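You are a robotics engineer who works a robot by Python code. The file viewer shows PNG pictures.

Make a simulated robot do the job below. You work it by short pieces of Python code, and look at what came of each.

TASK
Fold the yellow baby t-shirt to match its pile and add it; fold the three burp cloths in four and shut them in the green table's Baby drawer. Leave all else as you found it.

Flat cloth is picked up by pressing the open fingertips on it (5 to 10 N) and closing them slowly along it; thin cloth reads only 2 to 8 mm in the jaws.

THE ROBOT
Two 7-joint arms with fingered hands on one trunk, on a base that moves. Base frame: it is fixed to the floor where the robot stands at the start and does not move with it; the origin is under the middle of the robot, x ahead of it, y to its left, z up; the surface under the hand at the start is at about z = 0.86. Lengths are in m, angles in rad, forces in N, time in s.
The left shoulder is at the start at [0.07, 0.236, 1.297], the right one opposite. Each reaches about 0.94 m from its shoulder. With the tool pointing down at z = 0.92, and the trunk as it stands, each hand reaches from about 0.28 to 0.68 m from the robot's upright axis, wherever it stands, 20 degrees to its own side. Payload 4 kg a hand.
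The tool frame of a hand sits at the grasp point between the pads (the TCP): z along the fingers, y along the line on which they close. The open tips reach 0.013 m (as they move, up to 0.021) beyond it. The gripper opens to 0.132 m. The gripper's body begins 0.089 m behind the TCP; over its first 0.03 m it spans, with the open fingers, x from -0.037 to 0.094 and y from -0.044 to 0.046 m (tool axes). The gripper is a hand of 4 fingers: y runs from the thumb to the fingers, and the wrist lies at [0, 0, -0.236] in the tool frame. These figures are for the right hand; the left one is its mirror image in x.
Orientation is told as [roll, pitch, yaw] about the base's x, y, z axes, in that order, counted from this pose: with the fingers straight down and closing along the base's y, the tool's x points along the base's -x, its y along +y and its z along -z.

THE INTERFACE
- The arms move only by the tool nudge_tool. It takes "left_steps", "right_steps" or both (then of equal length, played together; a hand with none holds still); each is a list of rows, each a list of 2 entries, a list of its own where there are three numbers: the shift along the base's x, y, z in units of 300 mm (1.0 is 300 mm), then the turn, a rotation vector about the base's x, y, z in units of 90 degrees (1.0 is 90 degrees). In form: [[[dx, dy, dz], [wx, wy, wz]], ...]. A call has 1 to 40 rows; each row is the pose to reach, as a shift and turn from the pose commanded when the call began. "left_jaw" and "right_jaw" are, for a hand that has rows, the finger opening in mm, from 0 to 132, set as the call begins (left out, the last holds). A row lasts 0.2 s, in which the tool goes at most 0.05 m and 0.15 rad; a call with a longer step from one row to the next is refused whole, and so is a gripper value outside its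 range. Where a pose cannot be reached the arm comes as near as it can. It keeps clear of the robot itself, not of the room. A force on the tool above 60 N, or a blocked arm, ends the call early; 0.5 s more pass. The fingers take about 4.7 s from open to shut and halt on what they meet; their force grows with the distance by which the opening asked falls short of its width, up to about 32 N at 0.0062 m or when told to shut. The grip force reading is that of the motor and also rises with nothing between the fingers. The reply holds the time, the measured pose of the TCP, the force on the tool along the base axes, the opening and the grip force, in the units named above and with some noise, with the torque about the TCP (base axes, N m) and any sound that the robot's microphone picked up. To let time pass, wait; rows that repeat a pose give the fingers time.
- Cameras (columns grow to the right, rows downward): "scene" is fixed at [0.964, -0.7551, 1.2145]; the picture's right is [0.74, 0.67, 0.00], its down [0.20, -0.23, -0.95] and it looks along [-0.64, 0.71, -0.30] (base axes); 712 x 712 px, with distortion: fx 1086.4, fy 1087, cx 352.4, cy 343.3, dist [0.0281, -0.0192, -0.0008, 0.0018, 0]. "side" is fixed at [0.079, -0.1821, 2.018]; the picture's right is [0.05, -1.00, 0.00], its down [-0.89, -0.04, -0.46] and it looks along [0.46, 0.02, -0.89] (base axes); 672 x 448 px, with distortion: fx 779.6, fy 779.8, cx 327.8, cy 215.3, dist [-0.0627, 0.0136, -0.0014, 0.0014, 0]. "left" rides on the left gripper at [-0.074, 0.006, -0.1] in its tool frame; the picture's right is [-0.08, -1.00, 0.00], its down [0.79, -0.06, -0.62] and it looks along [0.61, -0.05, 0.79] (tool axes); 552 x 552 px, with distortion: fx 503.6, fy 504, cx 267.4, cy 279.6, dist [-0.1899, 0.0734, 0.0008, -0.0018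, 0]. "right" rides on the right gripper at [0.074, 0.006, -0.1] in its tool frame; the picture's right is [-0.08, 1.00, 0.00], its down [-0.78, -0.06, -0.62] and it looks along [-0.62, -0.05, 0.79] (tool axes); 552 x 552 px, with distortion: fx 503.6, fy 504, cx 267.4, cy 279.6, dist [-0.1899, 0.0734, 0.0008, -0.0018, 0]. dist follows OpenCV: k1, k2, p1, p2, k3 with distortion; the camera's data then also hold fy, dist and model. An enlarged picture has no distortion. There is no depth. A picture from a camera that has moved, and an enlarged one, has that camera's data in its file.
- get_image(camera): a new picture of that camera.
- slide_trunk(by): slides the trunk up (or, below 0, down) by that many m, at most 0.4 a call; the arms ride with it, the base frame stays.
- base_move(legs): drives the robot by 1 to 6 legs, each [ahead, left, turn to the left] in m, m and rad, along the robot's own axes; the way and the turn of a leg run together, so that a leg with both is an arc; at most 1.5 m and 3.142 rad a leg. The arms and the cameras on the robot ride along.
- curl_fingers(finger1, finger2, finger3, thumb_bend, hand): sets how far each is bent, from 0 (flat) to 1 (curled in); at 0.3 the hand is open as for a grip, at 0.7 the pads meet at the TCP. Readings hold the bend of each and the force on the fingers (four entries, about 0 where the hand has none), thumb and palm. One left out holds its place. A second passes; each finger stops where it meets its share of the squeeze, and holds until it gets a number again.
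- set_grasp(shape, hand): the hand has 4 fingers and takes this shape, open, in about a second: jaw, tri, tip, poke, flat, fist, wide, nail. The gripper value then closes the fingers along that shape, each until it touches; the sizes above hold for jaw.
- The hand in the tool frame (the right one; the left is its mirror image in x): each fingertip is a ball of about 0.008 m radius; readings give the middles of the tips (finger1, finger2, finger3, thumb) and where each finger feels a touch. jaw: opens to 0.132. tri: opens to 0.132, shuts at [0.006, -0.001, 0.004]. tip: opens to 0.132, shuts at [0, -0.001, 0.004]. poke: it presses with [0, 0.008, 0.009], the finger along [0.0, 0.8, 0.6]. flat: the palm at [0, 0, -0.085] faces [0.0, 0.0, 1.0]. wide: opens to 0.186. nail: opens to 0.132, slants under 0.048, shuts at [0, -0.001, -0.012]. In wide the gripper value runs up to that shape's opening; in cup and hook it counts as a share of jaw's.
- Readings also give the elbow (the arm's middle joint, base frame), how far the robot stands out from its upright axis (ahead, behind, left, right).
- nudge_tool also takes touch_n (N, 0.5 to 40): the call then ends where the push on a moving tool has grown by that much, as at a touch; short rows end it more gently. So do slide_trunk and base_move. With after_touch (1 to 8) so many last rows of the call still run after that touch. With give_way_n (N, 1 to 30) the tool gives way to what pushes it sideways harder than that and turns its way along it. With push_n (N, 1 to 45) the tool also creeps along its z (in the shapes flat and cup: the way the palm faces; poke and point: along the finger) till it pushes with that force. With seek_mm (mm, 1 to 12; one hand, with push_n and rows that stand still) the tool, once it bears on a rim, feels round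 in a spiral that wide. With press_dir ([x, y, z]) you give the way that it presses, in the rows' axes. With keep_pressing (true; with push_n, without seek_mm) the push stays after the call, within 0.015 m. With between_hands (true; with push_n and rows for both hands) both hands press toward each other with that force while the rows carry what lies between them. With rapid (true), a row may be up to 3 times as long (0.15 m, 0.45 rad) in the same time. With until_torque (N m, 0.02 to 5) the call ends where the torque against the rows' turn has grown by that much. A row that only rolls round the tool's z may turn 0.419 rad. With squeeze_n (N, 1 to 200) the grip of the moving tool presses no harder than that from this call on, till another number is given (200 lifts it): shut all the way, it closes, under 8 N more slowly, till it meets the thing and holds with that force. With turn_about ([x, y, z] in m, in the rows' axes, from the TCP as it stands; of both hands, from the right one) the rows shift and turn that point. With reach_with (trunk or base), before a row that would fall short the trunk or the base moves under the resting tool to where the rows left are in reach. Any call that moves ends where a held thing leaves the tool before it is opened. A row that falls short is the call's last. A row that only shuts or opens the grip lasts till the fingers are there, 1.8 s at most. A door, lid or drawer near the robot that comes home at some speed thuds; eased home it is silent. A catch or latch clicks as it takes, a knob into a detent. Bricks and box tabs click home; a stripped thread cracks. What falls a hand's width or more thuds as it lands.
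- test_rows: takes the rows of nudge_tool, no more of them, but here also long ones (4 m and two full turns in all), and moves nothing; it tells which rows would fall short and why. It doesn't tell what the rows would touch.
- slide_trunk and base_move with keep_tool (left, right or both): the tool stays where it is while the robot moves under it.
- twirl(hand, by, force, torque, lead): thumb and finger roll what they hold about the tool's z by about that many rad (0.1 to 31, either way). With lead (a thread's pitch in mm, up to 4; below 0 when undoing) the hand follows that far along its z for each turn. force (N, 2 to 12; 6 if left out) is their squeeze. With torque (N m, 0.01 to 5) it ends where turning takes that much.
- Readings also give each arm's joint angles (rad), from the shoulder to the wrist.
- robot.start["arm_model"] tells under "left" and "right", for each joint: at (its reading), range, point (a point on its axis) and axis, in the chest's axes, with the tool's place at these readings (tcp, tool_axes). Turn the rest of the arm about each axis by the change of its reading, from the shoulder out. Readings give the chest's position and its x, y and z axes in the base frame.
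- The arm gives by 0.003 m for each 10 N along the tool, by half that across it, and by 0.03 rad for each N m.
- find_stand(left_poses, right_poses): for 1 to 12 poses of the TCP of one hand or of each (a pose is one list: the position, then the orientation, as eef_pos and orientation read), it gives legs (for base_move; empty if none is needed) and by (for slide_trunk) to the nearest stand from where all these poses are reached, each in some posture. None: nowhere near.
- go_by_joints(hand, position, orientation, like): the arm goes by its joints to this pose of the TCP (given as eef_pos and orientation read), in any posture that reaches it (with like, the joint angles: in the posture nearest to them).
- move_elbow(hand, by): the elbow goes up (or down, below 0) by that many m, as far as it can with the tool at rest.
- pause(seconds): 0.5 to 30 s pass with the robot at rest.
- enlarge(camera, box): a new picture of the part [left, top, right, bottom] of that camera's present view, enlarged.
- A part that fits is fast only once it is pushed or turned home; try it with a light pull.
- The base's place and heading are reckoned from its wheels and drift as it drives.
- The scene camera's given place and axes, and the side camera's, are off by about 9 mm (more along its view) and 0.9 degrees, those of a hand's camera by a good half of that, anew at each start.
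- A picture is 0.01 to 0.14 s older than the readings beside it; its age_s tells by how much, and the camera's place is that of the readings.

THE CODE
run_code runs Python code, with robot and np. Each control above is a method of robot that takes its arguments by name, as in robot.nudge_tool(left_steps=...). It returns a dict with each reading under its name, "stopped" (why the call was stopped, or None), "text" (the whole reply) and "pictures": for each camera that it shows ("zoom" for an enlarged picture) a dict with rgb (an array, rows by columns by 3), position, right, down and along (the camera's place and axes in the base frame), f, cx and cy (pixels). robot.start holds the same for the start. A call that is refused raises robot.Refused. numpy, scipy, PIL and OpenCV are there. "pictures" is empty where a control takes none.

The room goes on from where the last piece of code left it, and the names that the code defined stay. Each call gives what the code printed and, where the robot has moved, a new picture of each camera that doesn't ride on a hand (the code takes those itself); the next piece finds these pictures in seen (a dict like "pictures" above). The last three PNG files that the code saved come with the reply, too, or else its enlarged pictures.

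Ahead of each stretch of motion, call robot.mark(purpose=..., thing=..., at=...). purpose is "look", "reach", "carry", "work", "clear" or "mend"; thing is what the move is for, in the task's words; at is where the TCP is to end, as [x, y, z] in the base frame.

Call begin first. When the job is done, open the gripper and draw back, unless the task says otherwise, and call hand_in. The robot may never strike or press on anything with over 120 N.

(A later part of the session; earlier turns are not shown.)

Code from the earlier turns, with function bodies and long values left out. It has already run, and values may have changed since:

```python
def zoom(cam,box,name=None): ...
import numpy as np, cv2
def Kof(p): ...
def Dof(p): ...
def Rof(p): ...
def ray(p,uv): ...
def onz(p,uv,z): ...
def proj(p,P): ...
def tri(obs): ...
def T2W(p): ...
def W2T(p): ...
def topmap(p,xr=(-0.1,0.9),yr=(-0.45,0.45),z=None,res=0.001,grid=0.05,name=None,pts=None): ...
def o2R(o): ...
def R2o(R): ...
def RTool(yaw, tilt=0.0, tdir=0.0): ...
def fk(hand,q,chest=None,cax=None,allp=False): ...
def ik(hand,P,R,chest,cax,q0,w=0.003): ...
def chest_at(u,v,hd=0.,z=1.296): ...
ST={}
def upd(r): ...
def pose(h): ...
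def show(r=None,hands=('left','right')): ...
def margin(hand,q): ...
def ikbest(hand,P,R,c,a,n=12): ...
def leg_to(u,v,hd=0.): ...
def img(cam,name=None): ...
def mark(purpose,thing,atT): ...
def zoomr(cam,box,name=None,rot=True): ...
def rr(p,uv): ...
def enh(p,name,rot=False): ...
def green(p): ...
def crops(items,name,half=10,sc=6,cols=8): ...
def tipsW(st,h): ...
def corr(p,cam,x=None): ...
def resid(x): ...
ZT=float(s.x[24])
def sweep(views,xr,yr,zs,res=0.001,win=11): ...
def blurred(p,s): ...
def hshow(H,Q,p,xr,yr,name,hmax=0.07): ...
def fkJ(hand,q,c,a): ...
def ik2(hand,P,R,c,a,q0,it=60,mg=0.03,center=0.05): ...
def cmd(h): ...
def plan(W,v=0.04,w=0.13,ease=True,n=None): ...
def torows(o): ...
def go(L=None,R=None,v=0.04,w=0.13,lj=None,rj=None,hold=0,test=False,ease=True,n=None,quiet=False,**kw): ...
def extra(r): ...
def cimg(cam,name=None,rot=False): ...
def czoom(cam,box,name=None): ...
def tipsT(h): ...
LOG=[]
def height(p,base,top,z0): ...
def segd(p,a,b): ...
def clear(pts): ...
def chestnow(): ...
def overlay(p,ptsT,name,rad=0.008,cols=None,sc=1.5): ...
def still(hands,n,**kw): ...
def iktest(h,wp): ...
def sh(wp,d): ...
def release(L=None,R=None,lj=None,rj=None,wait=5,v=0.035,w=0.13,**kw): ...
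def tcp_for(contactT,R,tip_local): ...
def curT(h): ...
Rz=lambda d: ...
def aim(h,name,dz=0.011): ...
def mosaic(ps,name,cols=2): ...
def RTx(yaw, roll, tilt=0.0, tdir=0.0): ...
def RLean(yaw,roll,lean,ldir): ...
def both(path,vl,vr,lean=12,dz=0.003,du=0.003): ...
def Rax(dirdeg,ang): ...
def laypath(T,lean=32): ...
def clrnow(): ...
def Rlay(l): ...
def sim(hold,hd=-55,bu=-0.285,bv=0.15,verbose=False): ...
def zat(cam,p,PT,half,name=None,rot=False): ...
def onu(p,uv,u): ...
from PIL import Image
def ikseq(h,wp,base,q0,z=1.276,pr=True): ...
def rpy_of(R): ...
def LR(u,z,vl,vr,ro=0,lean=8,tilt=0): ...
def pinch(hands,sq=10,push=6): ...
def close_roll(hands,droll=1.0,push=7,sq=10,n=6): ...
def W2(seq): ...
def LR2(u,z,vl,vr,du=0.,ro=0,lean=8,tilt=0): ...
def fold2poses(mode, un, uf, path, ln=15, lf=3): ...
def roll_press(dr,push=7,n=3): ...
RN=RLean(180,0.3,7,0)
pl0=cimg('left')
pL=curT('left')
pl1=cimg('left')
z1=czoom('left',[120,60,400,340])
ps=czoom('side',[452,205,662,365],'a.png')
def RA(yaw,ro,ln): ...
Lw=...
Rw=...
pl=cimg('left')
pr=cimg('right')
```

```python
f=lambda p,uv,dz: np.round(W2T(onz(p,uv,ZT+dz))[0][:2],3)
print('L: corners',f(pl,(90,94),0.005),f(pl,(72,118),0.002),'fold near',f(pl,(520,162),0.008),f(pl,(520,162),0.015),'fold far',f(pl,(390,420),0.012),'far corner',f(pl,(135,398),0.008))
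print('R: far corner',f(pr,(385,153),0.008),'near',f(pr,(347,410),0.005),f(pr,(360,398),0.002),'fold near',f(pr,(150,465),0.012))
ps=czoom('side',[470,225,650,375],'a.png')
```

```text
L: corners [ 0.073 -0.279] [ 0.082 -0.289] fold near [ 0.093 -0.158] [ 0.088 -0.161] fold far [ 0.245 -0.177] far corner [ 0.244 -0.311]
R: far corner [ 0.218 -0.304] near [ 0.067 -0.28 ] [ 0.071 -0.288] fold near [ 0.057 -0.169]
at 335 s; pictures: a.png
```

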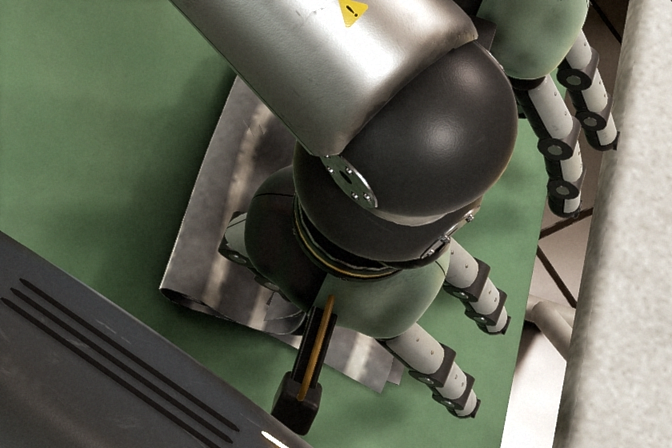

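```python
RN,RF=RA(173,5,10),RA(173,5,-7)
ea=np.array([-0.122,-0.9925,0])
pL=curT('left'); pR=curT('right')
release(L=[(list(pL+0.016*ea+[0,0,-0.005]),RN)],R=[(list(pR+0.016*ea+[0,0,-0.006]),RF)],lj=32,rj=32,wait=0,v=0.003)
pl=cimg('left'); pr=cimg('right'); mosaic([pl,pr],'a.png',2)
```

```text
L T [ 0.0973 -0.2419  0.8972] o [  4.9   9.7 172.8] open 0.0317 gf 0.1 F [ 0.   0.5 -0.1] ff [0.0, 0.0, 0.0, 0.0, 0.0, 0.1] q [ 1.92 -0.03 -1.9   1.85 -1.14  0.06  2.  ] elb [0.13 0.04 1.31]
R T [ 0.2109 -0.2792  0.8961] o [  5.3  -7.3 173.3] open 0.032 gf 0.0 F [ 0.3  0.5 -0.1] ff [0.1, 0.1, 0.0, 0.1, 0.0, 0.0] q [ 1.97  0.11 -2.23  1.41 -1.17  0.55 -2.07] elb [ 0.01 -0.39  1.32]
t 340.4 base [-0.309 -0.044] -15.5 chest z 1.2
left joints allow a turn about the tool's z of: [3.665, -1.047]
right joints allow a turn about the tool's z of: [5.061, -1.047]
at 340 s; pictures: scene, side, a.png
```

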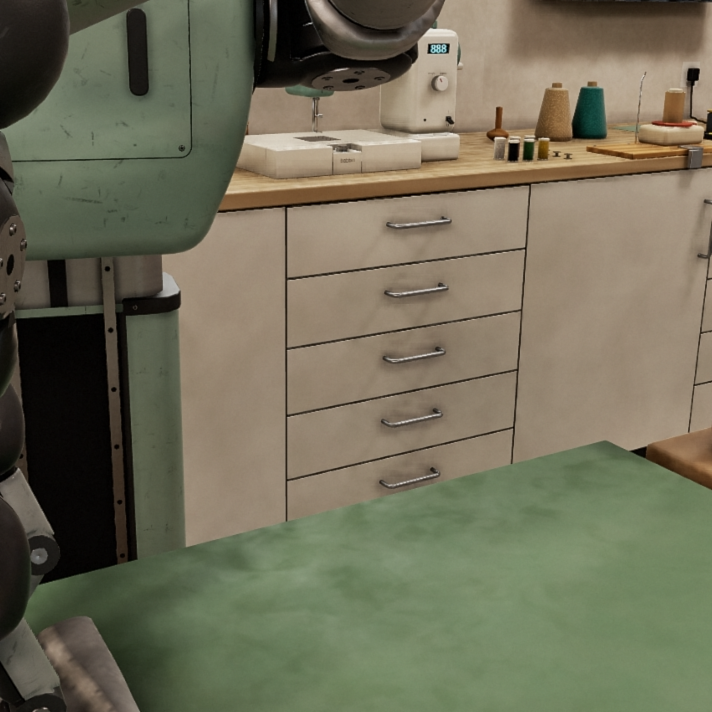

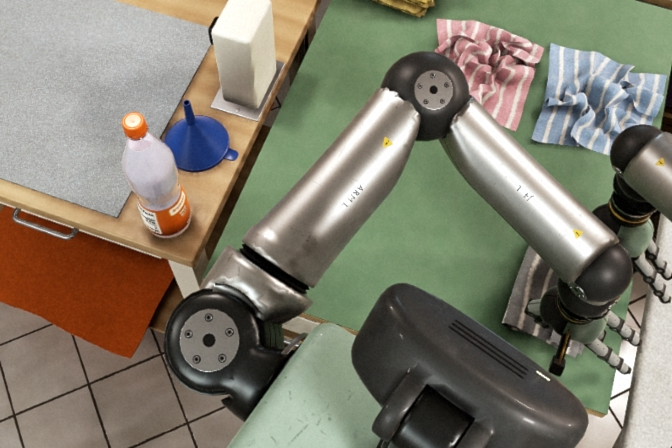

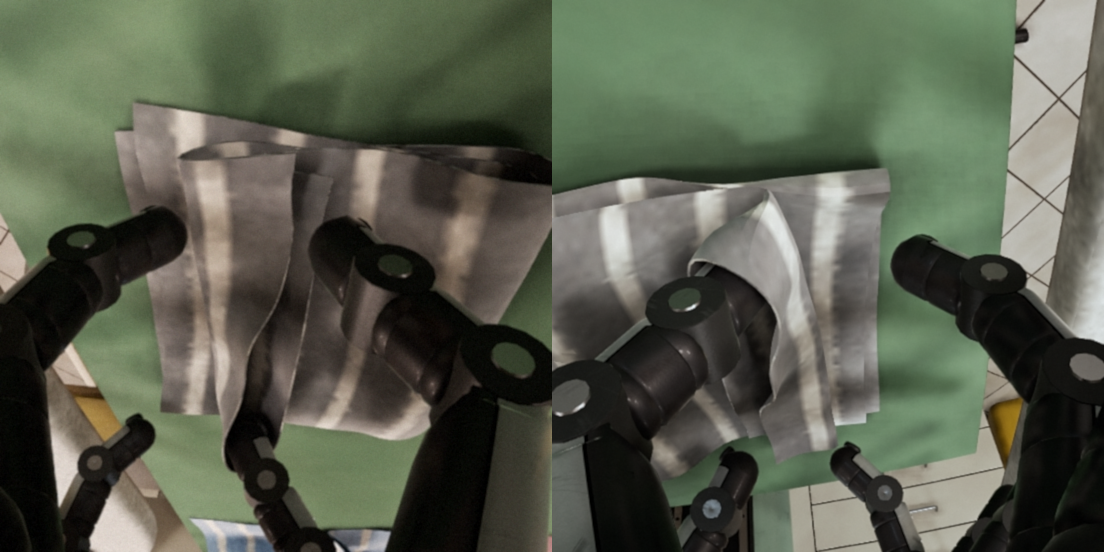

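```python
RN,RF=RA(173,7,10),RA(173,7,-7)
pL=curT('left'); pR=curT('right')
go(L=[(list(pL+0.006*ea+[0,0,-0.008]),RN),(list(pL+0.05*ea+[0,0,-0.009]),RN)],R=[(list(pR+0.008*ea+[0,0,-0.002]),RF),(list(pR+0.04*ea+[0,0,-0.006]),RF)],v=0.008)
pl=cimg('left'); pr=cimg('right'); mosaic([pl,pr],'a.png',2)
```

```text
L T [ 0.091  -0.2921  0.888 ] o [  7.   10.  173.1] open 0.0317 gf 0.2 F [0.3 0.8 0.3] ff [0.1, 0.0, 0.1, 0.1, 0.0, 0.1] q [ 1.89 -0.14 -1.91  1.71 -1.11  0.05  1.99] elb [0.12 0.01 1.3 ]
R T [ 0.2062 -0.3197  0.8902] o [  6.5  -6.8 173.2] open 0.032 gf 0.0 F [0.3 0.3 0. ] ff [0.0, 0.0, 0.0, 0.0, 0.1, 0.1] q [ 1.97  0.17 -2.28  1.44 -1.16  0.52 -2.11] elb [ 0.   -0.41  1.32]
t 342.5 base [-0.309 -0.044] -15.5 chest z 1.2007
at 343 s; pictures: scene, side, a.png
```

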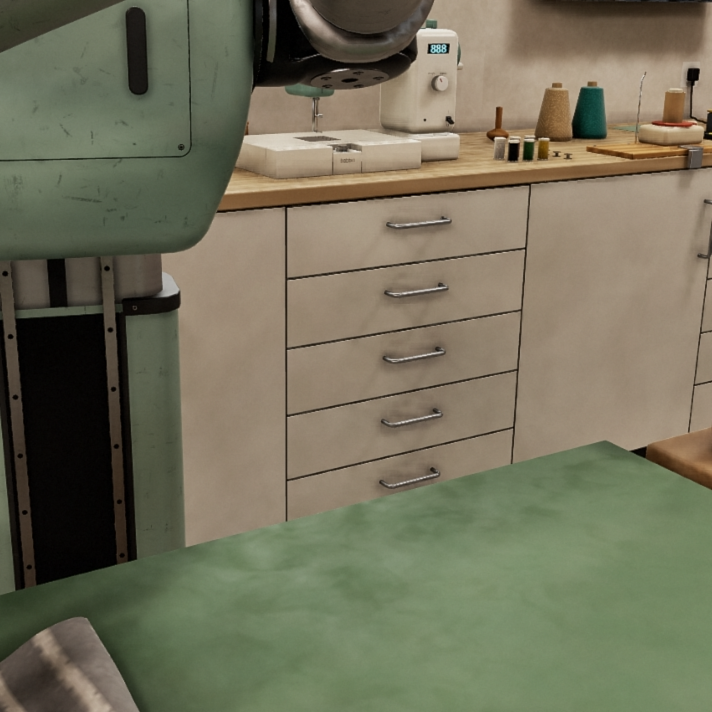

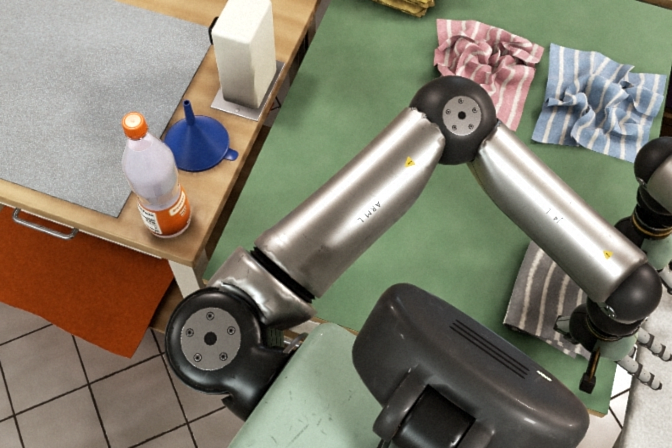

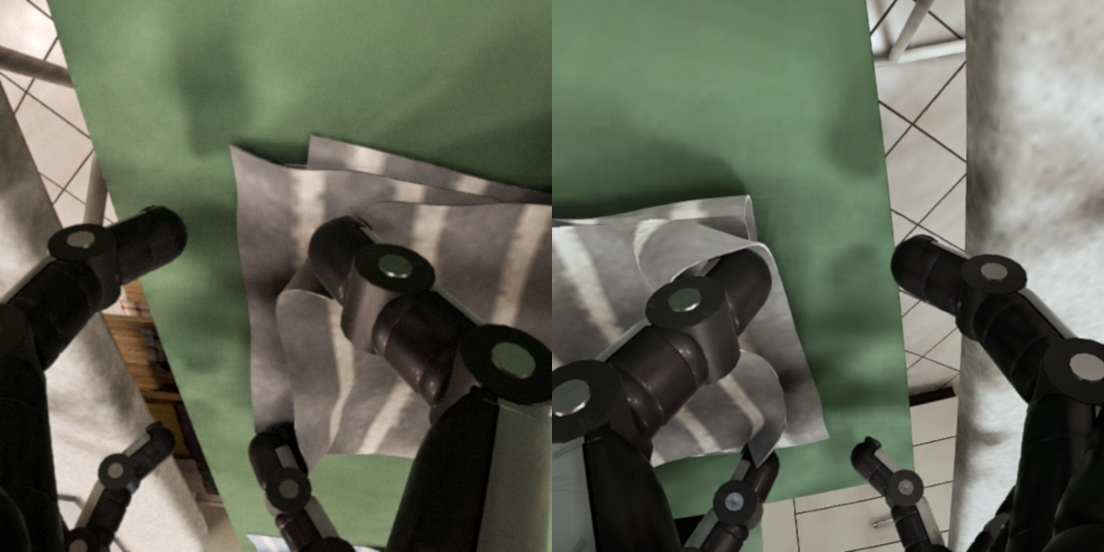

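```python
pL=curT('left'); pR=curT('right')
go(L=[(list(pL+0.022*ea+[0,0,-0.001]),RA(173,8,10)),(list(pL+0.034*ea+[0,0,0.012]),RA(173,9,10))],R=[(list(pR+0.002*ea+[0,0,0.012]),RF),(list(pR+0.008*ea+[0,0,0.035]),RA(173,9,-7))],v=0.007)
pl=cimg('left'); pr=cimg('right'); mosaic([pl,pr],'a.png',2)
```

```text
L T [ 0.0872 -0.3258  0.8995] o [  8.6  10.  173. ] open 0.0317 gf 0.1 F [0.6 0.3 0. ] ff [0.0, 0.0, 0.0, 0.1, 0.1, 0.1] q [ 1.89 -0.2  -1.88  1.62 -1.12  0.08  1.96] elb [ 0.1  -0.01  1.3 ]
R T [ 0.2056 -0.3272  0.9249] o [  9.4  -6.7 172.7] open 0.032 gf 0.1 F [0.4 0.3 0. ] ff [0.0, 0.0, 0.1, 0.0, 0.0, 0.0] q [ 2.04  0.15 -2.28  1.44 -1.23  0.56 -2.13] elb [-0.   -0.4   1.34]
t 344.6 base [-0.309 -0.044] -15.5 chest z 1.2007
at 345 s; pictures: scene, side, a.png
```

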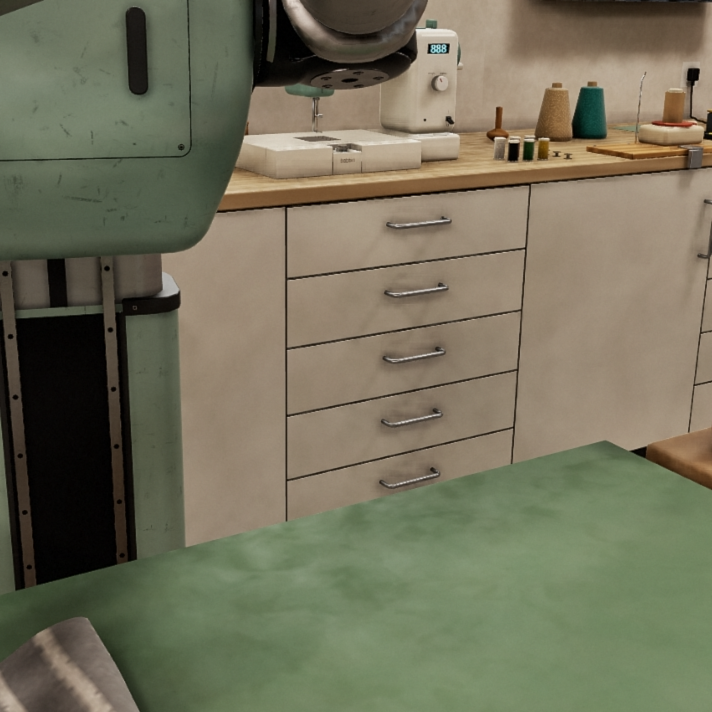

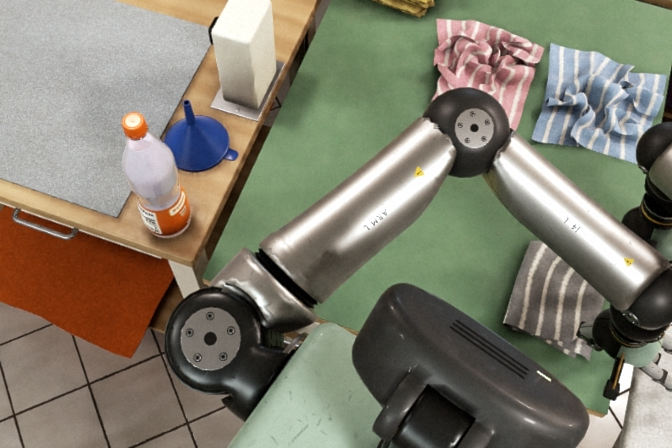

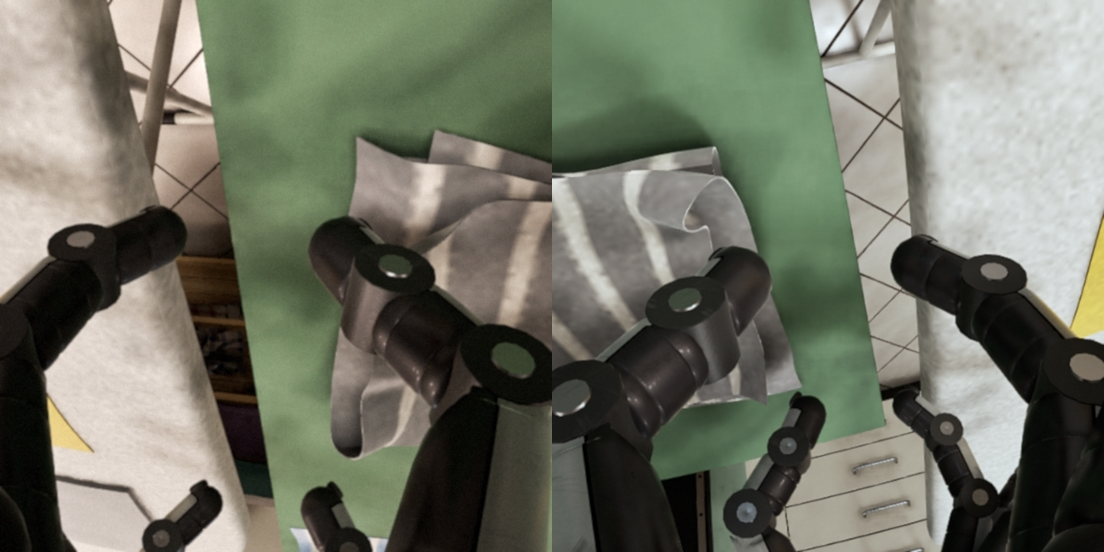

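```python
p00=corr(robot.start['pictures']['side'],'side') if True else None
print('blue NR',W2T(onz(p00,(647,165),ZT+0.003)),'NL',W2T(onz(p00,(532.5,141),ZT+0.003)))
ps=czoom('side',[512,25,672,185],'a.png')
topmap(ps,xr=(0.38,0.72),yr=(-0.38,-0.06),res=0.0005,z=ZT+0.004,name='m1.png')
for tilt in (0,6,10,15):
    iktest('left',[([0.2,-0.25,0.96],RLean(140,0,8,-40)),([0.38,-0.15,0.93],RLean(90,0,8,-90)),([0.44,-0.138,0.877],RTool(70,tilt,-20))])
```

```text
blue NR [[ 0.45761641 -0.32528823  0.86043075]] NL [[ 0.43902711 -0.12352301  0.86043075]]
l [ 0.2  -0.25  0.96] err 0.0 0.0 [ 2.06 -0.02 -2.02  1.52 -1.07  0.38  1.13] mg 0.39 elb [0.12 0.05 1.35] clr 0.286
l [ 0.38 -0.15  0.93] err 0.0 0.0 [ 1.88  0.07 -2.25  0.94 -1.04  0.68 -0.33] mg 0.31 elb [0.15 0.08 1.29] clr 0.263
l [ 0.44  -0.138  0.877] err 0.0248 0.057 [ 1.72 -0.13 -2.54  0.55 -0.97  0.91 -0.73] mg 0.03 elb [0.14 0.02 1.22] clr 0.279
l [ 0.2  -0.25  0.96] err 0.0 0.0 [ 2.06 -0.02 -2.02  1.52 -1.07  0.38  1.13] mg 0.39 elb [0.12 0.05 1.35] clr 0.286
l [ 0.38 -0.15  0.93] err 0.0 0.0 [ 1.88  0.07 -2.25  0.94 -1.04  0.68 -0.33] mg 0.31 elb [0.15 0.08 1.29] clr 0.263
l [ 0.44  -0.138  0.877] err 0.0001 0.0 [ 1.66 -0.16 -2.53  0.42 -1.02  0.84 -0.81] mg 0.04 elb [0.13 0.01 1.21] clr 0.281
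l [ 0.2  -0.25  0.96] err 0.0 0.0 [ 2.06 -0.02 -2.02  1.52 -1.07  0.38  1.13] mg 0.39 elb [0.12 0.05 1.35] clr 0.286
l [ 0.38 -0.15  0.93] err 0.0 0.0 [ 1.88  0.07 -2.25  0.94 -1.04  0.68 -0.33] mg 0.31 elb [0.15 0.08 1.29] clr 0.263
l [ 0.44  -0.138  0.877] err 0.0 0.0 [ 1.7  -0.03 -2.25  0.63 -1.09  0.51 -0.85] mg 0.32 elb [0.15 0.04 1.23] clr 0.27
l [ 0.2  -0.25  0.96] err 0.0 0.0 [ 2.06 -0.02 -2.02  1.52 -1.07  0.38  1.13] mg 0.39 elb [0.12 0.05 1.35] clr 0.286
l [ 0.38 -0.15  0.93] err 0.0 0.0 [ 1.88  0.07 -2.25  0.94 -1.04  0.68 -0.33] mg 0.31 elb [0.15 0.08 1.29] clr 0.263
l [ 0.44  -0.138  0.877] err 0.0 0.0 [ 1.77  0.08 -2.24  0.91 -0.96  0.35 -0.69] mg 0.33 elb [0.16 0.08 1.25] clr 0.256
at 345 s; pictures: a.png, m1.png
```

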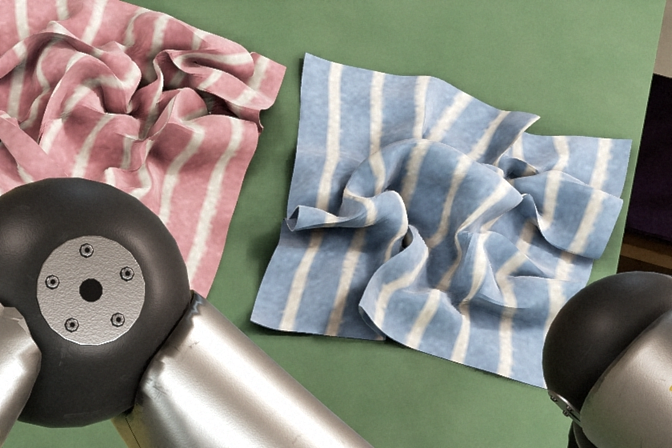

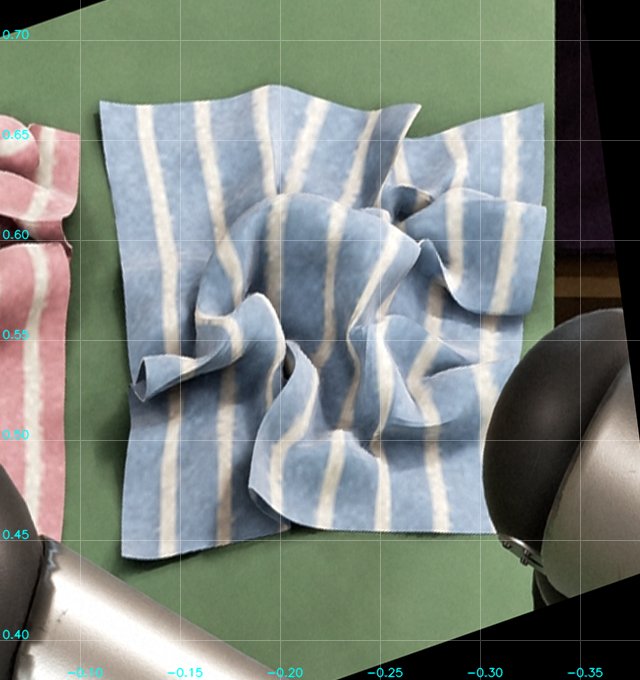

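```python
for yaw,ln in ((100,10),(105,11),(110,11),(115,10)):
    print(yaw,ln); iktest('left',[([0.2,-0.25,0.96],RLean(140,0,8,-40)),([0.38,-0.15,0.93],RLean(100,0,8,-80)),([0.435,-0.143,0.90],RA(yaw,-0.8,ln)),([0.435,-0.143,0.876],RA(yaw,-0.8,ln))])
iktest('right',[([0.25,-0.33,0.97],RA(130,0,-8)),([0.33,-0.31,0.96],RA(90,0,-8)),([0.34,-0.23,0.873],RA(90,-0.8,-6))])
```

```text
100 10
l [ 0.2  -0.25  0.96] err 0.0 0.0 [ 2.06 -0.02 -2.02  1.52 -1.07  0.38  1.13] mg 0.39 elb [0.12 0.05 1.35] clr 0.286
l [ 0.38 -0.15  0.93] err 0.0 0.0 [ 1.9   0.09 -2.25  0.99 -1.02  0.64 -0.12] mg 0.32 elb [0.15 0.08 1.29] clr 0.262
l [ 0.435 -0.143  0.9  ] err 0.0 0.0 [ 1.69 -0.07 -2.31  0.45 -1.1   0.79 -0.41] mg 0.26 elb [0.14 0.03 1.22] clr 0.273
l [ 0.435 -0.143  0.876] err 0.0 0.0 [ 1.64 -0.08 -2.31  0.4  -1.09  0.77 -0.43] mg 0.26 elb [0.14 0.03 1.2 ] clr 0.273
105 11
l [ 0.2  -0.25  0.96] err 0.0 0.0 [ 2.06 -0.02 -2.02  1.52 -1.07  0.38  1.13] mg 0.39 elb [0.12 0.05 1.35] clr 0.286
l [ 0.38 -0.15  0.93] err 0.0 0.0 [ 1.9   0.09 -2.25  0.99 -1.02  0.64 -0.12] mg 0.32 elb [0.15 0.08 1.29] clr 0.262
l [ 0.435 -0.143  0.9  ] err 0.0 0.0 [ 1.73  0.   -2.25  0.6  -1.06  0.69 -0.26] mg 0.32 elb [0.15 0.05 1.24] clr 0.266
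l [ 0.435 -0.143  0.876] err 0.0 0.0 [ 1.68 -0.01 -2.24  0.56 -1.04  0.67 -0.27] mg 0.33 elb [0.15 0.05 1.22] clr 0.264
110 11
l [ 0.2  -0.25  0.96] err 0.0 0.0 [ 2.06 -0.02 -2.02  1.52 -1.07  0.38  1.13] mg 0.39 elb [0.12 0.05 1.35] clr 0.286
l [ 0.38 -0.15  0.93] err 0.0 0.0 [ 1.9   0.09 -2.25  0.99 -1.02  0.64 -0.12] mg 0.32 elb [0.15 0.08 1.29] clr 0.262
l [ 0.435 -0.143  0.9  ] err 0.0 0.0 [ 1.74  0.02 -2.24  0.65 -1.04  0.66 -0.15] mg 0.32 elb [0.15 0.06 1.24] clr 0.264
l [ 0.435 -0.143  0.876] err 0.0 0.0 [ 1.7   0.01 -2.24  0.63 -1.02  0.63 -0.15] mg 0.33 elb [0.15 0.06 1.22] clr 0.262
115 10
l [ 0.2  -0.25  0.96] err 0.0 0.0 [ 2.06 -0.02 -2.02  1.52 -1.07  0.38  1.13] mg 0.39 elb [0.12 0.05 1.35] clr 0.286
l [ 0.38 -0.15  0.93] err 0.0 0.0 [ 1.9   0.09 -2.25  0.99 -1.02  0.64 -0.12] mg 0.32 elb [0.15 0.08 1.29] clr 0.262
l [ 0.435 -0.143  0.9  ] err 0.0 0.0 [ 1.73 -0.01 -2.24  0.61 -1.07  0.65 -0.08] mg 0.32 elb [0.15 0.05 1.24] clr 0.267
l [ 0.435 -0.143  0.876] err 0.0 0.0 [ 1.69 -0.01 -2.24  0.59 -1.05  0.63 -0.08] mg 0.33 elb [0.15 0.05 1.22] clr 0.266
r [ 0.25 -0.33  0.97] err 0.0 0.0 [ 2.04  0.22 -2.26  1.24 -1.16  0.76 -1.55] mg 0.3 elb [-0.01 -0.42  1.34] clr 0.673
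r [ 0.33 -0.31  0.96] err 0.0 0.0 [ 1.9   0.03 -2.29  0.8  -1.17  0.84 -1.  ] mg 0.28 elb [ 0.03 -0.36  1.29] clr 0.643
r [ 0.34  -0.23   0.873] err 0.0 0.0 [ 1.73 -0.12 -2.24  0.72 -1.1   0.69 -0.87] mg 0.28 elb [ 0.04 -0.31  1.24] clr 0.545
at 345 s; pictures: none, as the robot has not moved
```

```python
mark('reach','blue burp cloth',[0.435,-0.143,0.876])
RLp=RA(103,-0.8,10)
go(L=[([0.09,-0.30,0.935],RA(170,7,10)),([0.17,-0.18,0.97],RA(145,3,10)),([0.36,-0.14,0.945],RA(110,0,10)),([0.434,-0.143,0.905],RLp)],R=[([0.215,-0.33,0.955],RA(168,7,-7)),([0.27,-0.335,0.985],RA(130,3,-8)),([0.32,-0.33,0.99],RA(92,0,-8))],v=0.04,lj=34,rj=34)
pl=aim('left','a.png'); pr=cimg('right','b.png')
ps=czoom('side',[470,225,650,375],'c.png')
```

```text
Traceback (most recent call last):
  File "code146", line 3, in <module>
    go(L=[([0.09,-0.30,0.935],RA(170,7,10)),([0.17,-0.18,0.97],RA(145,3,10)),([0.36,-0.14,0.945],RA(110,0,10)),([0.434,-0.143,0.905],RLp)],R=[([0.215,-0.33,0.955],RA(168,7,-7)),([0.27,-0.335,0.985],RA(130,3,-8)),([0.32,-0.33,0.99],RA(92,0,-8))],v=0.04,lj=34,rj=34)
    ~~^^^^^^^^^^^^^^^^^^^^^^^^^^^^^^^^^^^^^^^^^^^^^^^^^^^^^^^^^^^^^^^^^^^^^^^^^^^^^^^^^^^^^^^^^^^^^^^^^^^^^^^^^^^^^^^^^^^^^^^^^^^^^^^^^^^^^^^^^^^^^^^^^^^^^^^^^^^^^^^^^^^^^^^^^^^^^^^^^^^^^^^^^^^^^^^^^^^^^^^^^^^^^^^^^^^^^^^^^^^^^^^^^^^^^^^^^^^^^^^^^^^^^^^^^^^^^^^^^^
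ValueError: operands could not be broadcast together with shapes (4,) (3,)
at 345 s; pictures: none, as the robot has not moved
```

```python
go(L=[([0.09,-0.30,0.935],RA(170,7,10)),([0.17,-0.18,0.97],RA(145,3,10)),([0.36,-0.14,0.945],RA(110,0,10)),([0.434,-0.143,0.905],RLp)],R=[([0.213,-0.33,0.955],RA(168,7,-7)),([0.25,-0.335,0.98],RA(143,3,-8)),([0.305,-0.332,0.99],RA(105,0,-8)),([0.32,-0.33,0.99],RA(92,0,-8))],v=0.04,lj=34,rj=34)
pl=aim('left','a.png'); pr=cimg('right','b.png')
ps=czoom('side',[470,225,650,375],'c.png')
```

```text
L T [ 0.4343 -0.1427  0.9058] o [ -0.2  10.2 103.4] open 0.0333 gf 0.1 F [0.4 0.8 0.3] ff [0.0, 0.1, 0.0, 0.0, 0.0, 0.0] q [ 1.79  0.01 -2.35  0.7  -0.96  0.76 -0.18] elb [0.15 0.06 1.25]
R T [ 0.3195 -0.3294  0.991 ] o [ 0.  -8.1 92.1] open 0.0333 gf 0.0 F [0.  0.3 0.1] ff [0.1, 0.0, 0.0, 0.0, 0.0, 0.1] q [ 1.95  0.09 -2.21  0.84 -1.3   0.8  -1.12] elb [ 0.02 -0.38  1.31]
t 348.8 base [-0.309 -0.044] -15.5 chest z 1.2006
at 349 s; pictures: scene, side, a.png, b.png, c.png
```

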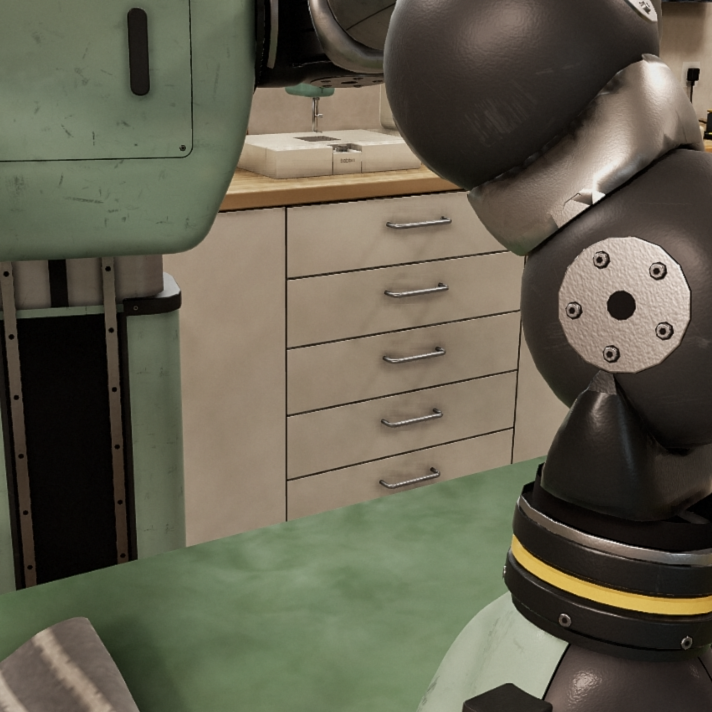

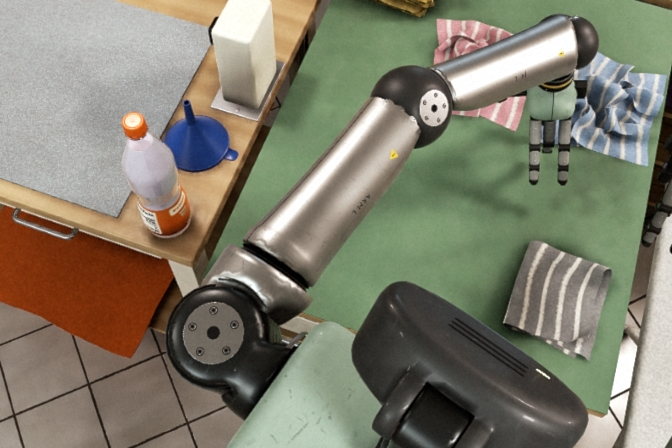

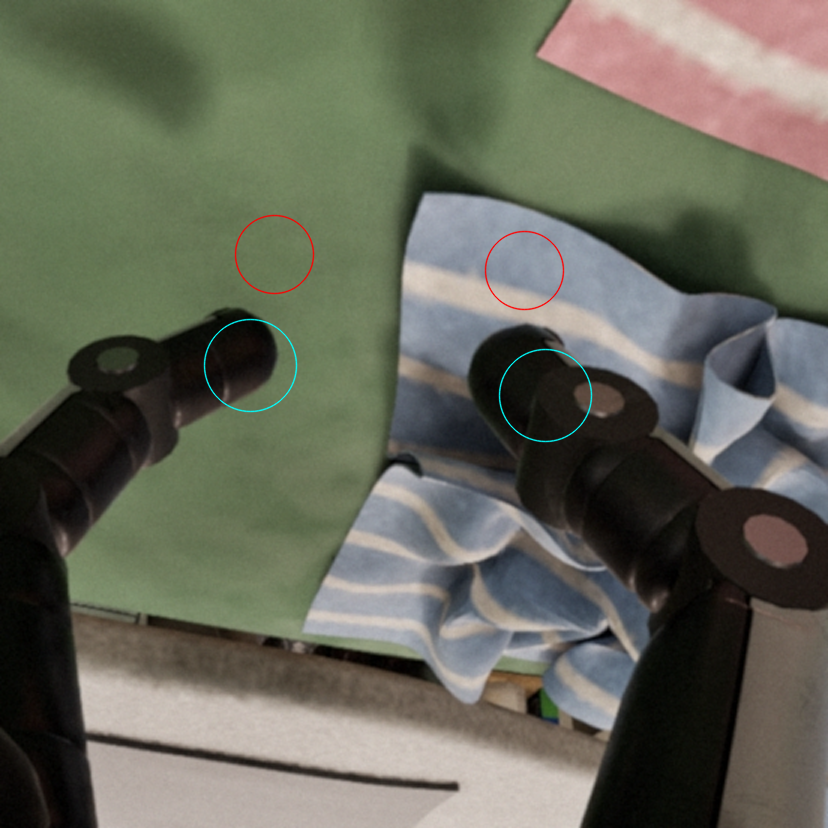

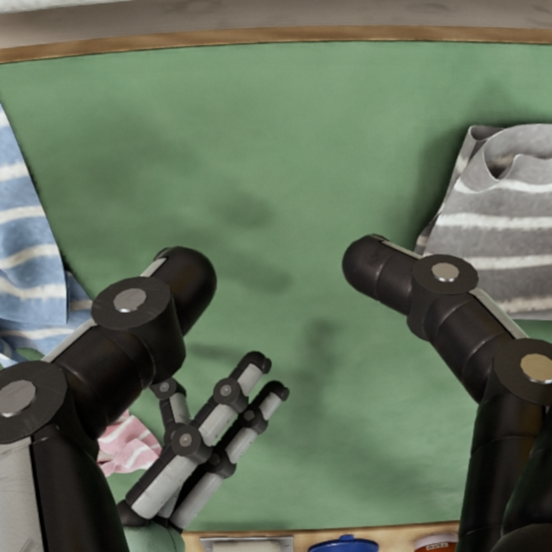

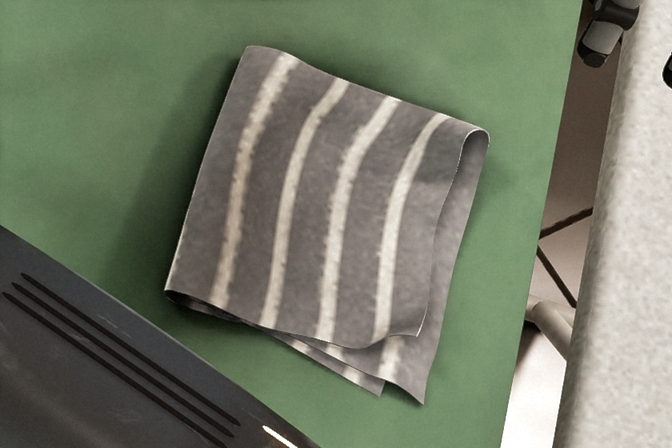

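```python
RLp=RA(103,-1.0,10)
go(L=[([0.440,-0.139,0.892],RLp),([0.440,-0.139,0.879],RLp)],v=0.011,quiet=True)
still(('left',),4,push_n=8)
pl0=cimg('left')
```

```text
L T [ 0.4395 -0.1391  0.8758] o [ -0.9   9.9 102.9] open 0.0347 gf 0.1 F [-1.1  1.3  7.9] ff [0.0, 7.1, 0.0, 0.0, 0.8, 0.1] q [ 1.72 -0.01 -2.38  0.63 -0.92  0.76 -0.18] elb [0.15 0.05 1.23]
t 351.5 base [-0.309 -0.044] -15.5 chest z 1.2006
left joints allow a turn about the tool's z of: [2.967, -3.491]
at 352 s; pictures: scene, side
```

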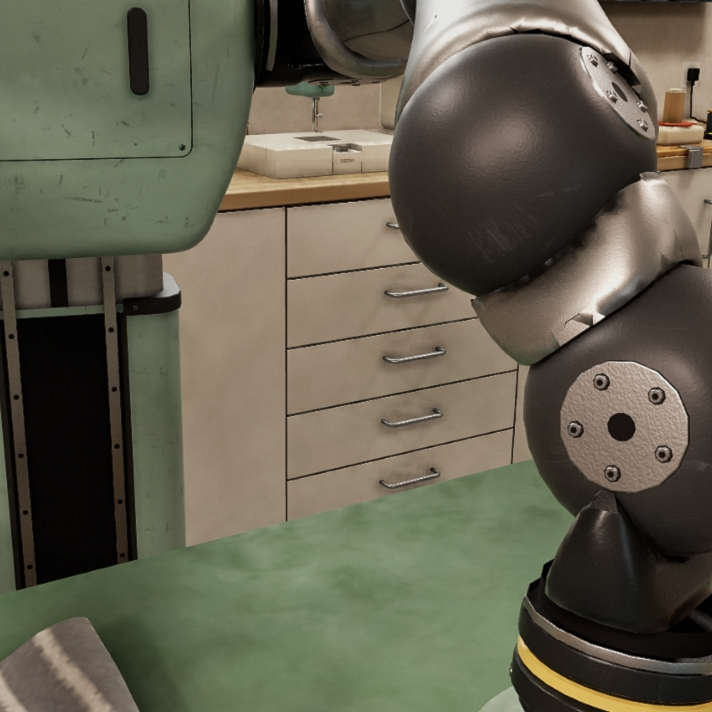

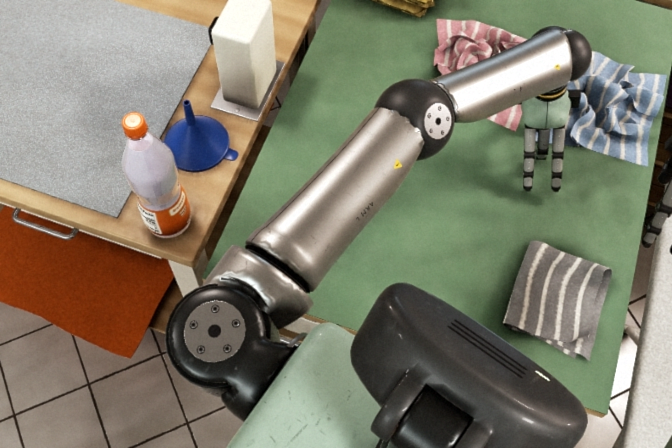

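```python
Image.fromarray(pl0['rgb']).save('a.png'); print(ST.get('left_touch'))
```

```text
[None, [-0.0051, 0.0241, 0.0145], None, [-0.006, -0.0286, 0.0143]]
at 352 s; pictures: a.png
```

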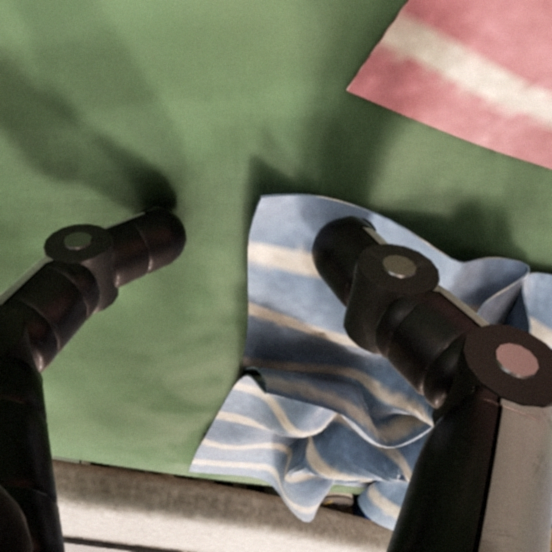

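```python
still(('left',),8,push_n=8,left_jaw=0.,squeeze_n=10)
pL=curT('left')
mark('work','blue burp cloth',[0.25,-0.09,0.92])
go(L=[(list(pL+[-0.006,0,0.024]),RA(102,0,10))],v=0.015)
pl=cimg('left','a.png')
```

```text
L T [ 0.4416 -0.1397  0.8769] o [ -1.4   9.9 102.9] open 0.0 gf 10.0 F [2.  0.6 8.2] ff [0.1, 0.0, 0.0, 0.0, 0.1, 0.0] q [ 1.73 -0.   -2.38  0.64 -0.92  0.75 -0.18] elb [0.15 0.05 1.23]
t 355.5 base [-0.309 -0.044] -15.5 chest z 1.2005
left joints allow a turn about the tool's z of: [2.967, -3.491]
L T [ 0.4348 -0.1398  0.8967] o [  0.3  10.2 101.8] open 0.0 gf 2.9 F [-0.1  0.3  0.2] ff [0.0, 0.0, 0.0, 0.1, 0.0, 0.0] q [ 1.77  0.01 -2.37  0.68 -0.94  0.78 -0.2 ] elb [0.15 0.06 1.25]
t 356.8 base [-0.309 -0.044] -15.5 chest z 1.2006
at 357 s; pictures: scene, side, a.png
```

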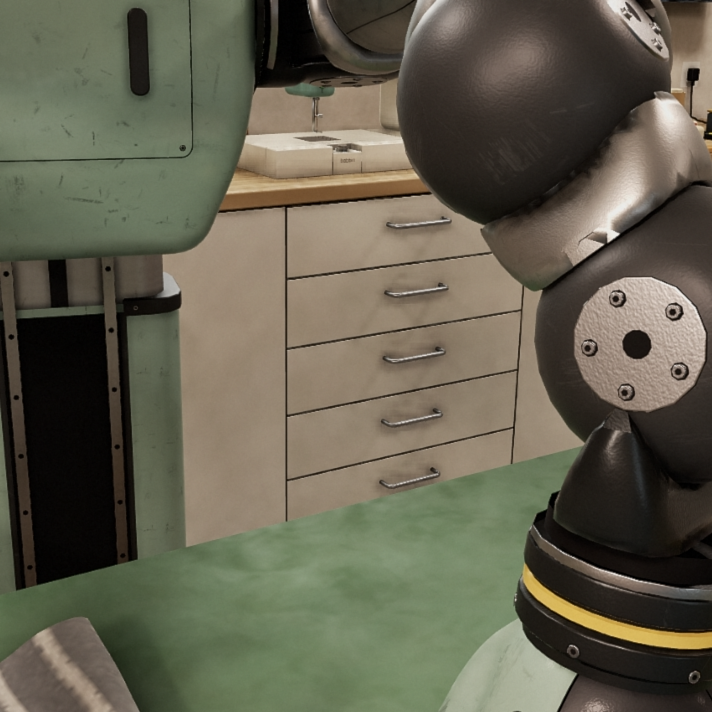

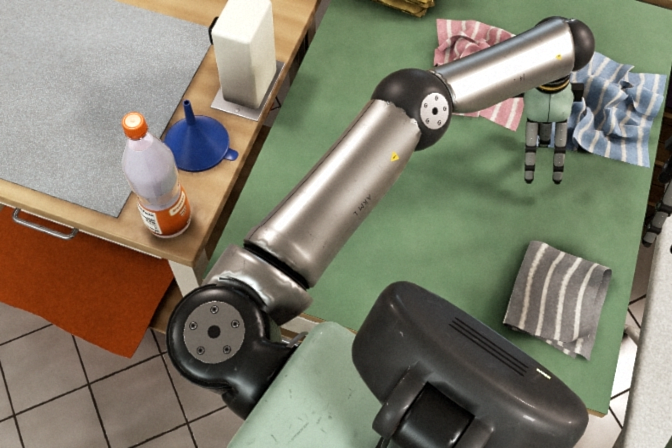

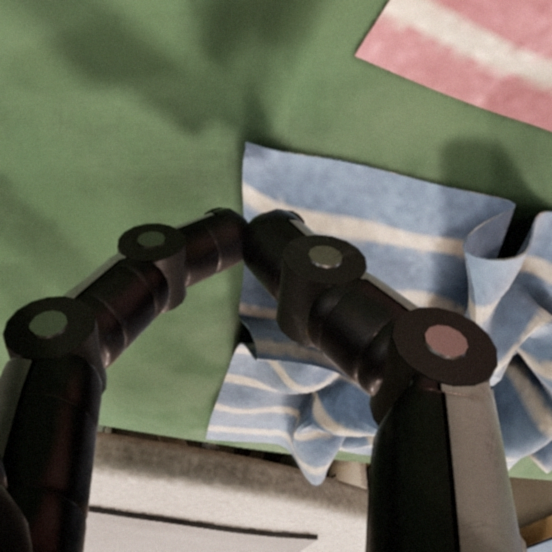

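```python
cn=f(pl,(246,141),0.004); e1=f(pl,(243,290),0.004); e2=f(pl,(400,172),0.004); print(cn,e1,e2)
mark('mend','blue burp cloth',[cn[0]+0.029,cn[1]-0.013,0.876])
RLp=RA(103,-0.3,12)
tg=[cn[0]+0.031,cn[1]-0.014]
iktest('left',[(tg+[0.876],RLp)])
r=go(L=[(tg+[0.895],RLp),(tg+[0.876],RLp)],v=0.01,test=True)
```

```text
[ 0.426 -0.13 ] [ 0.44  -0.192] [ 0.471 -0.127]
l [ 0.457 -0.144  0.876] err 0.0001 0.0 [ 1.64 -0.1  -2.5   0.38 -0.85  0.94 -0.19] mg 0.06 elb [0.14 0.03 1.2 ] clr 0.27
6 rows: every row is in reach
left fingertips at the last pose, as now bent (base frame): [[0.761, -0.51, 0.877], [0.849, -0.54, 0.87], [0.758, -0.555, 0.887], [0.863, -0.541, 0.872]]
at 357 s; pictures: scene, side
```

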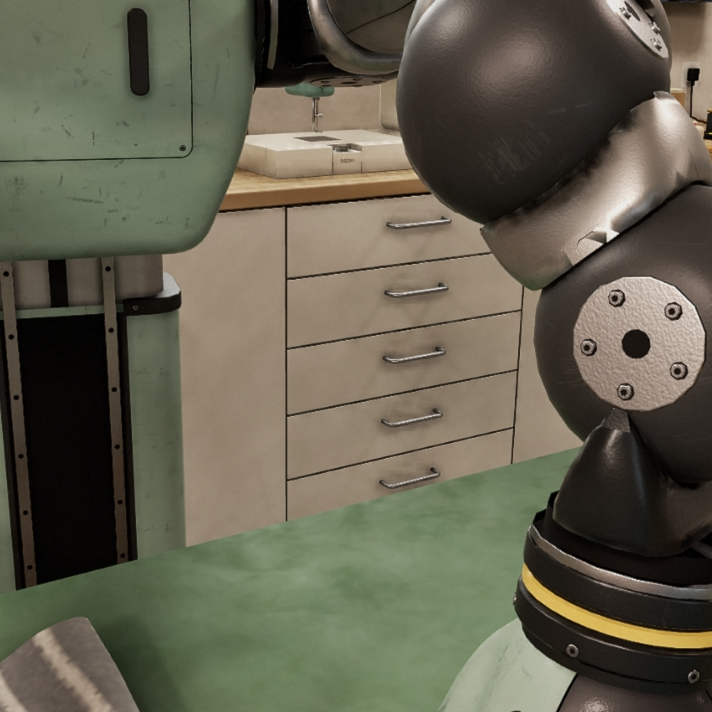

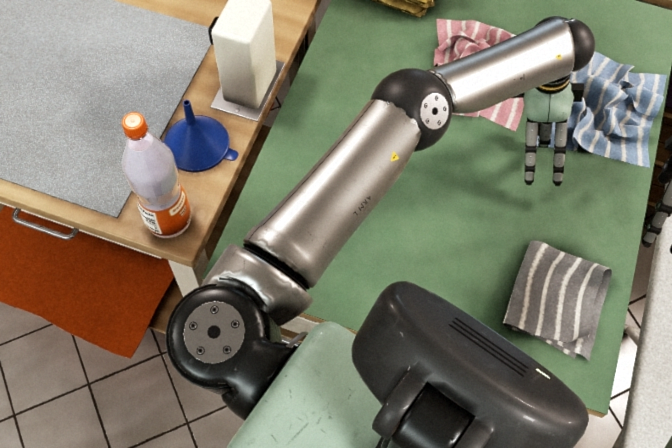

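```python
def close_ramp(hands,droll=2.0,push=10,sq=10,n=8):
    a={}
    for h in hands:
        x=pose(h)[1][:,0]; w=-x*droll/90.
        a[h+'_steps']=[[[0.,0.,0.],[float(c*min(1,(i+1)/5)) for c in w]] for i in range(n)]; a[h+'_jaw']=0.
    r=upd(robot.nudge_tool(**a,push_n=push,squeeze_n=sq)); LOG.append(r['text']); show(r,hands); return r
RLp=RA(103,-0.4,12); tg=[0.458,-0.144]
release(L=[(tg+[0.893],RLp),(tg+[0.879],RLp)],lj=30,wait=1,v=0.008)
still(('left',),4,push_n=10)
pl0=cimg('left'); print(ST.get('left_touch'))
close_ramp(('left',),1.5)
pL=curT('left'); pl1=cimg('left')
mark('work','blue burp cloth',[0.25,-0.09,0.92])
go(L=[(list(pL+[-0.008,0,0.022]),RA(102,0,11))],v=0.015)
pl=cimg('left'); mosaic([pl0,pl1,pl],'a.png',3)
```

```text
L T [ 0.4586 -0.1442  0.8788] o [ -0.2  11.7 103.2] open 0.0297 gf 0.1 F [-0.2  0.6 -0.1] ff [0.1, 0.0, 0.0, 0.0, 0.0, 0.0] q [ 1.67 -0.07 -2.49  0.45 -0.84  0.92 -0.16] elb [0.14 0.03 1.21]
t 360.4 base [-0.309 -0.044] -15.5 chest z 1.2006
left joints allow a turn about the tool's z of: [2.967, -3.316]
L T [ 0.4582 -0.145   0.8764] o [ -0.3  11.8 103.3] open 0.0307 gf 0.1 F [-0.2  1.2 11.4] ff [0.0, 3.4, 0.1, 0.1, 4.8, 0.0] q [ 1.66 -0.08 -2.51  0.43 -0.83  0.93 -0.15] elb [0.14 0.03 1.21]
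t 361.4 base [-0.309 -0.044] -15.5 chest z 1.2007
left joints allow a turn about the tool's z of: [2.967, -3.142]
[None, [-0.0047, 0.023, 0.0137], None, [-0.007, -0.0271, 0.0136]]
L T [ 0.4604 -0.1452  0.8772] o [  0.   12.2 103.2] open 0.0119 gf 0.1 F [ 4.   1.9 10.2] ff [0.0, 0.0, 0.0, 0.1, 9.9, 0.1] q [ 1.66 -0.08 -2.52  0.42 -0.81  0.95 -0.14] elb [0.14 0.03 1.2 ]
t 362.6 base [-0.309 -0.044] -15.5 chest z 1.2006
L T [ 0.4501 -0.146   0.8927] o [  0.8  10.6 102.1] open 0.0 gf 9.9 F [0.2 0.2 0.1] ff [0.0, 0.0, 0.0, 0.0, 0.0, 0.0] q [ 1.71 -0.08 -2.52  0.48 -0.86  0.96 -0.17] elb [0.14 0.03 1.22]
t 364.1 base [-0.309 -0.044] -15.5 chest z 1.2006
at 364 s; pictures: scene, side, a.png
```

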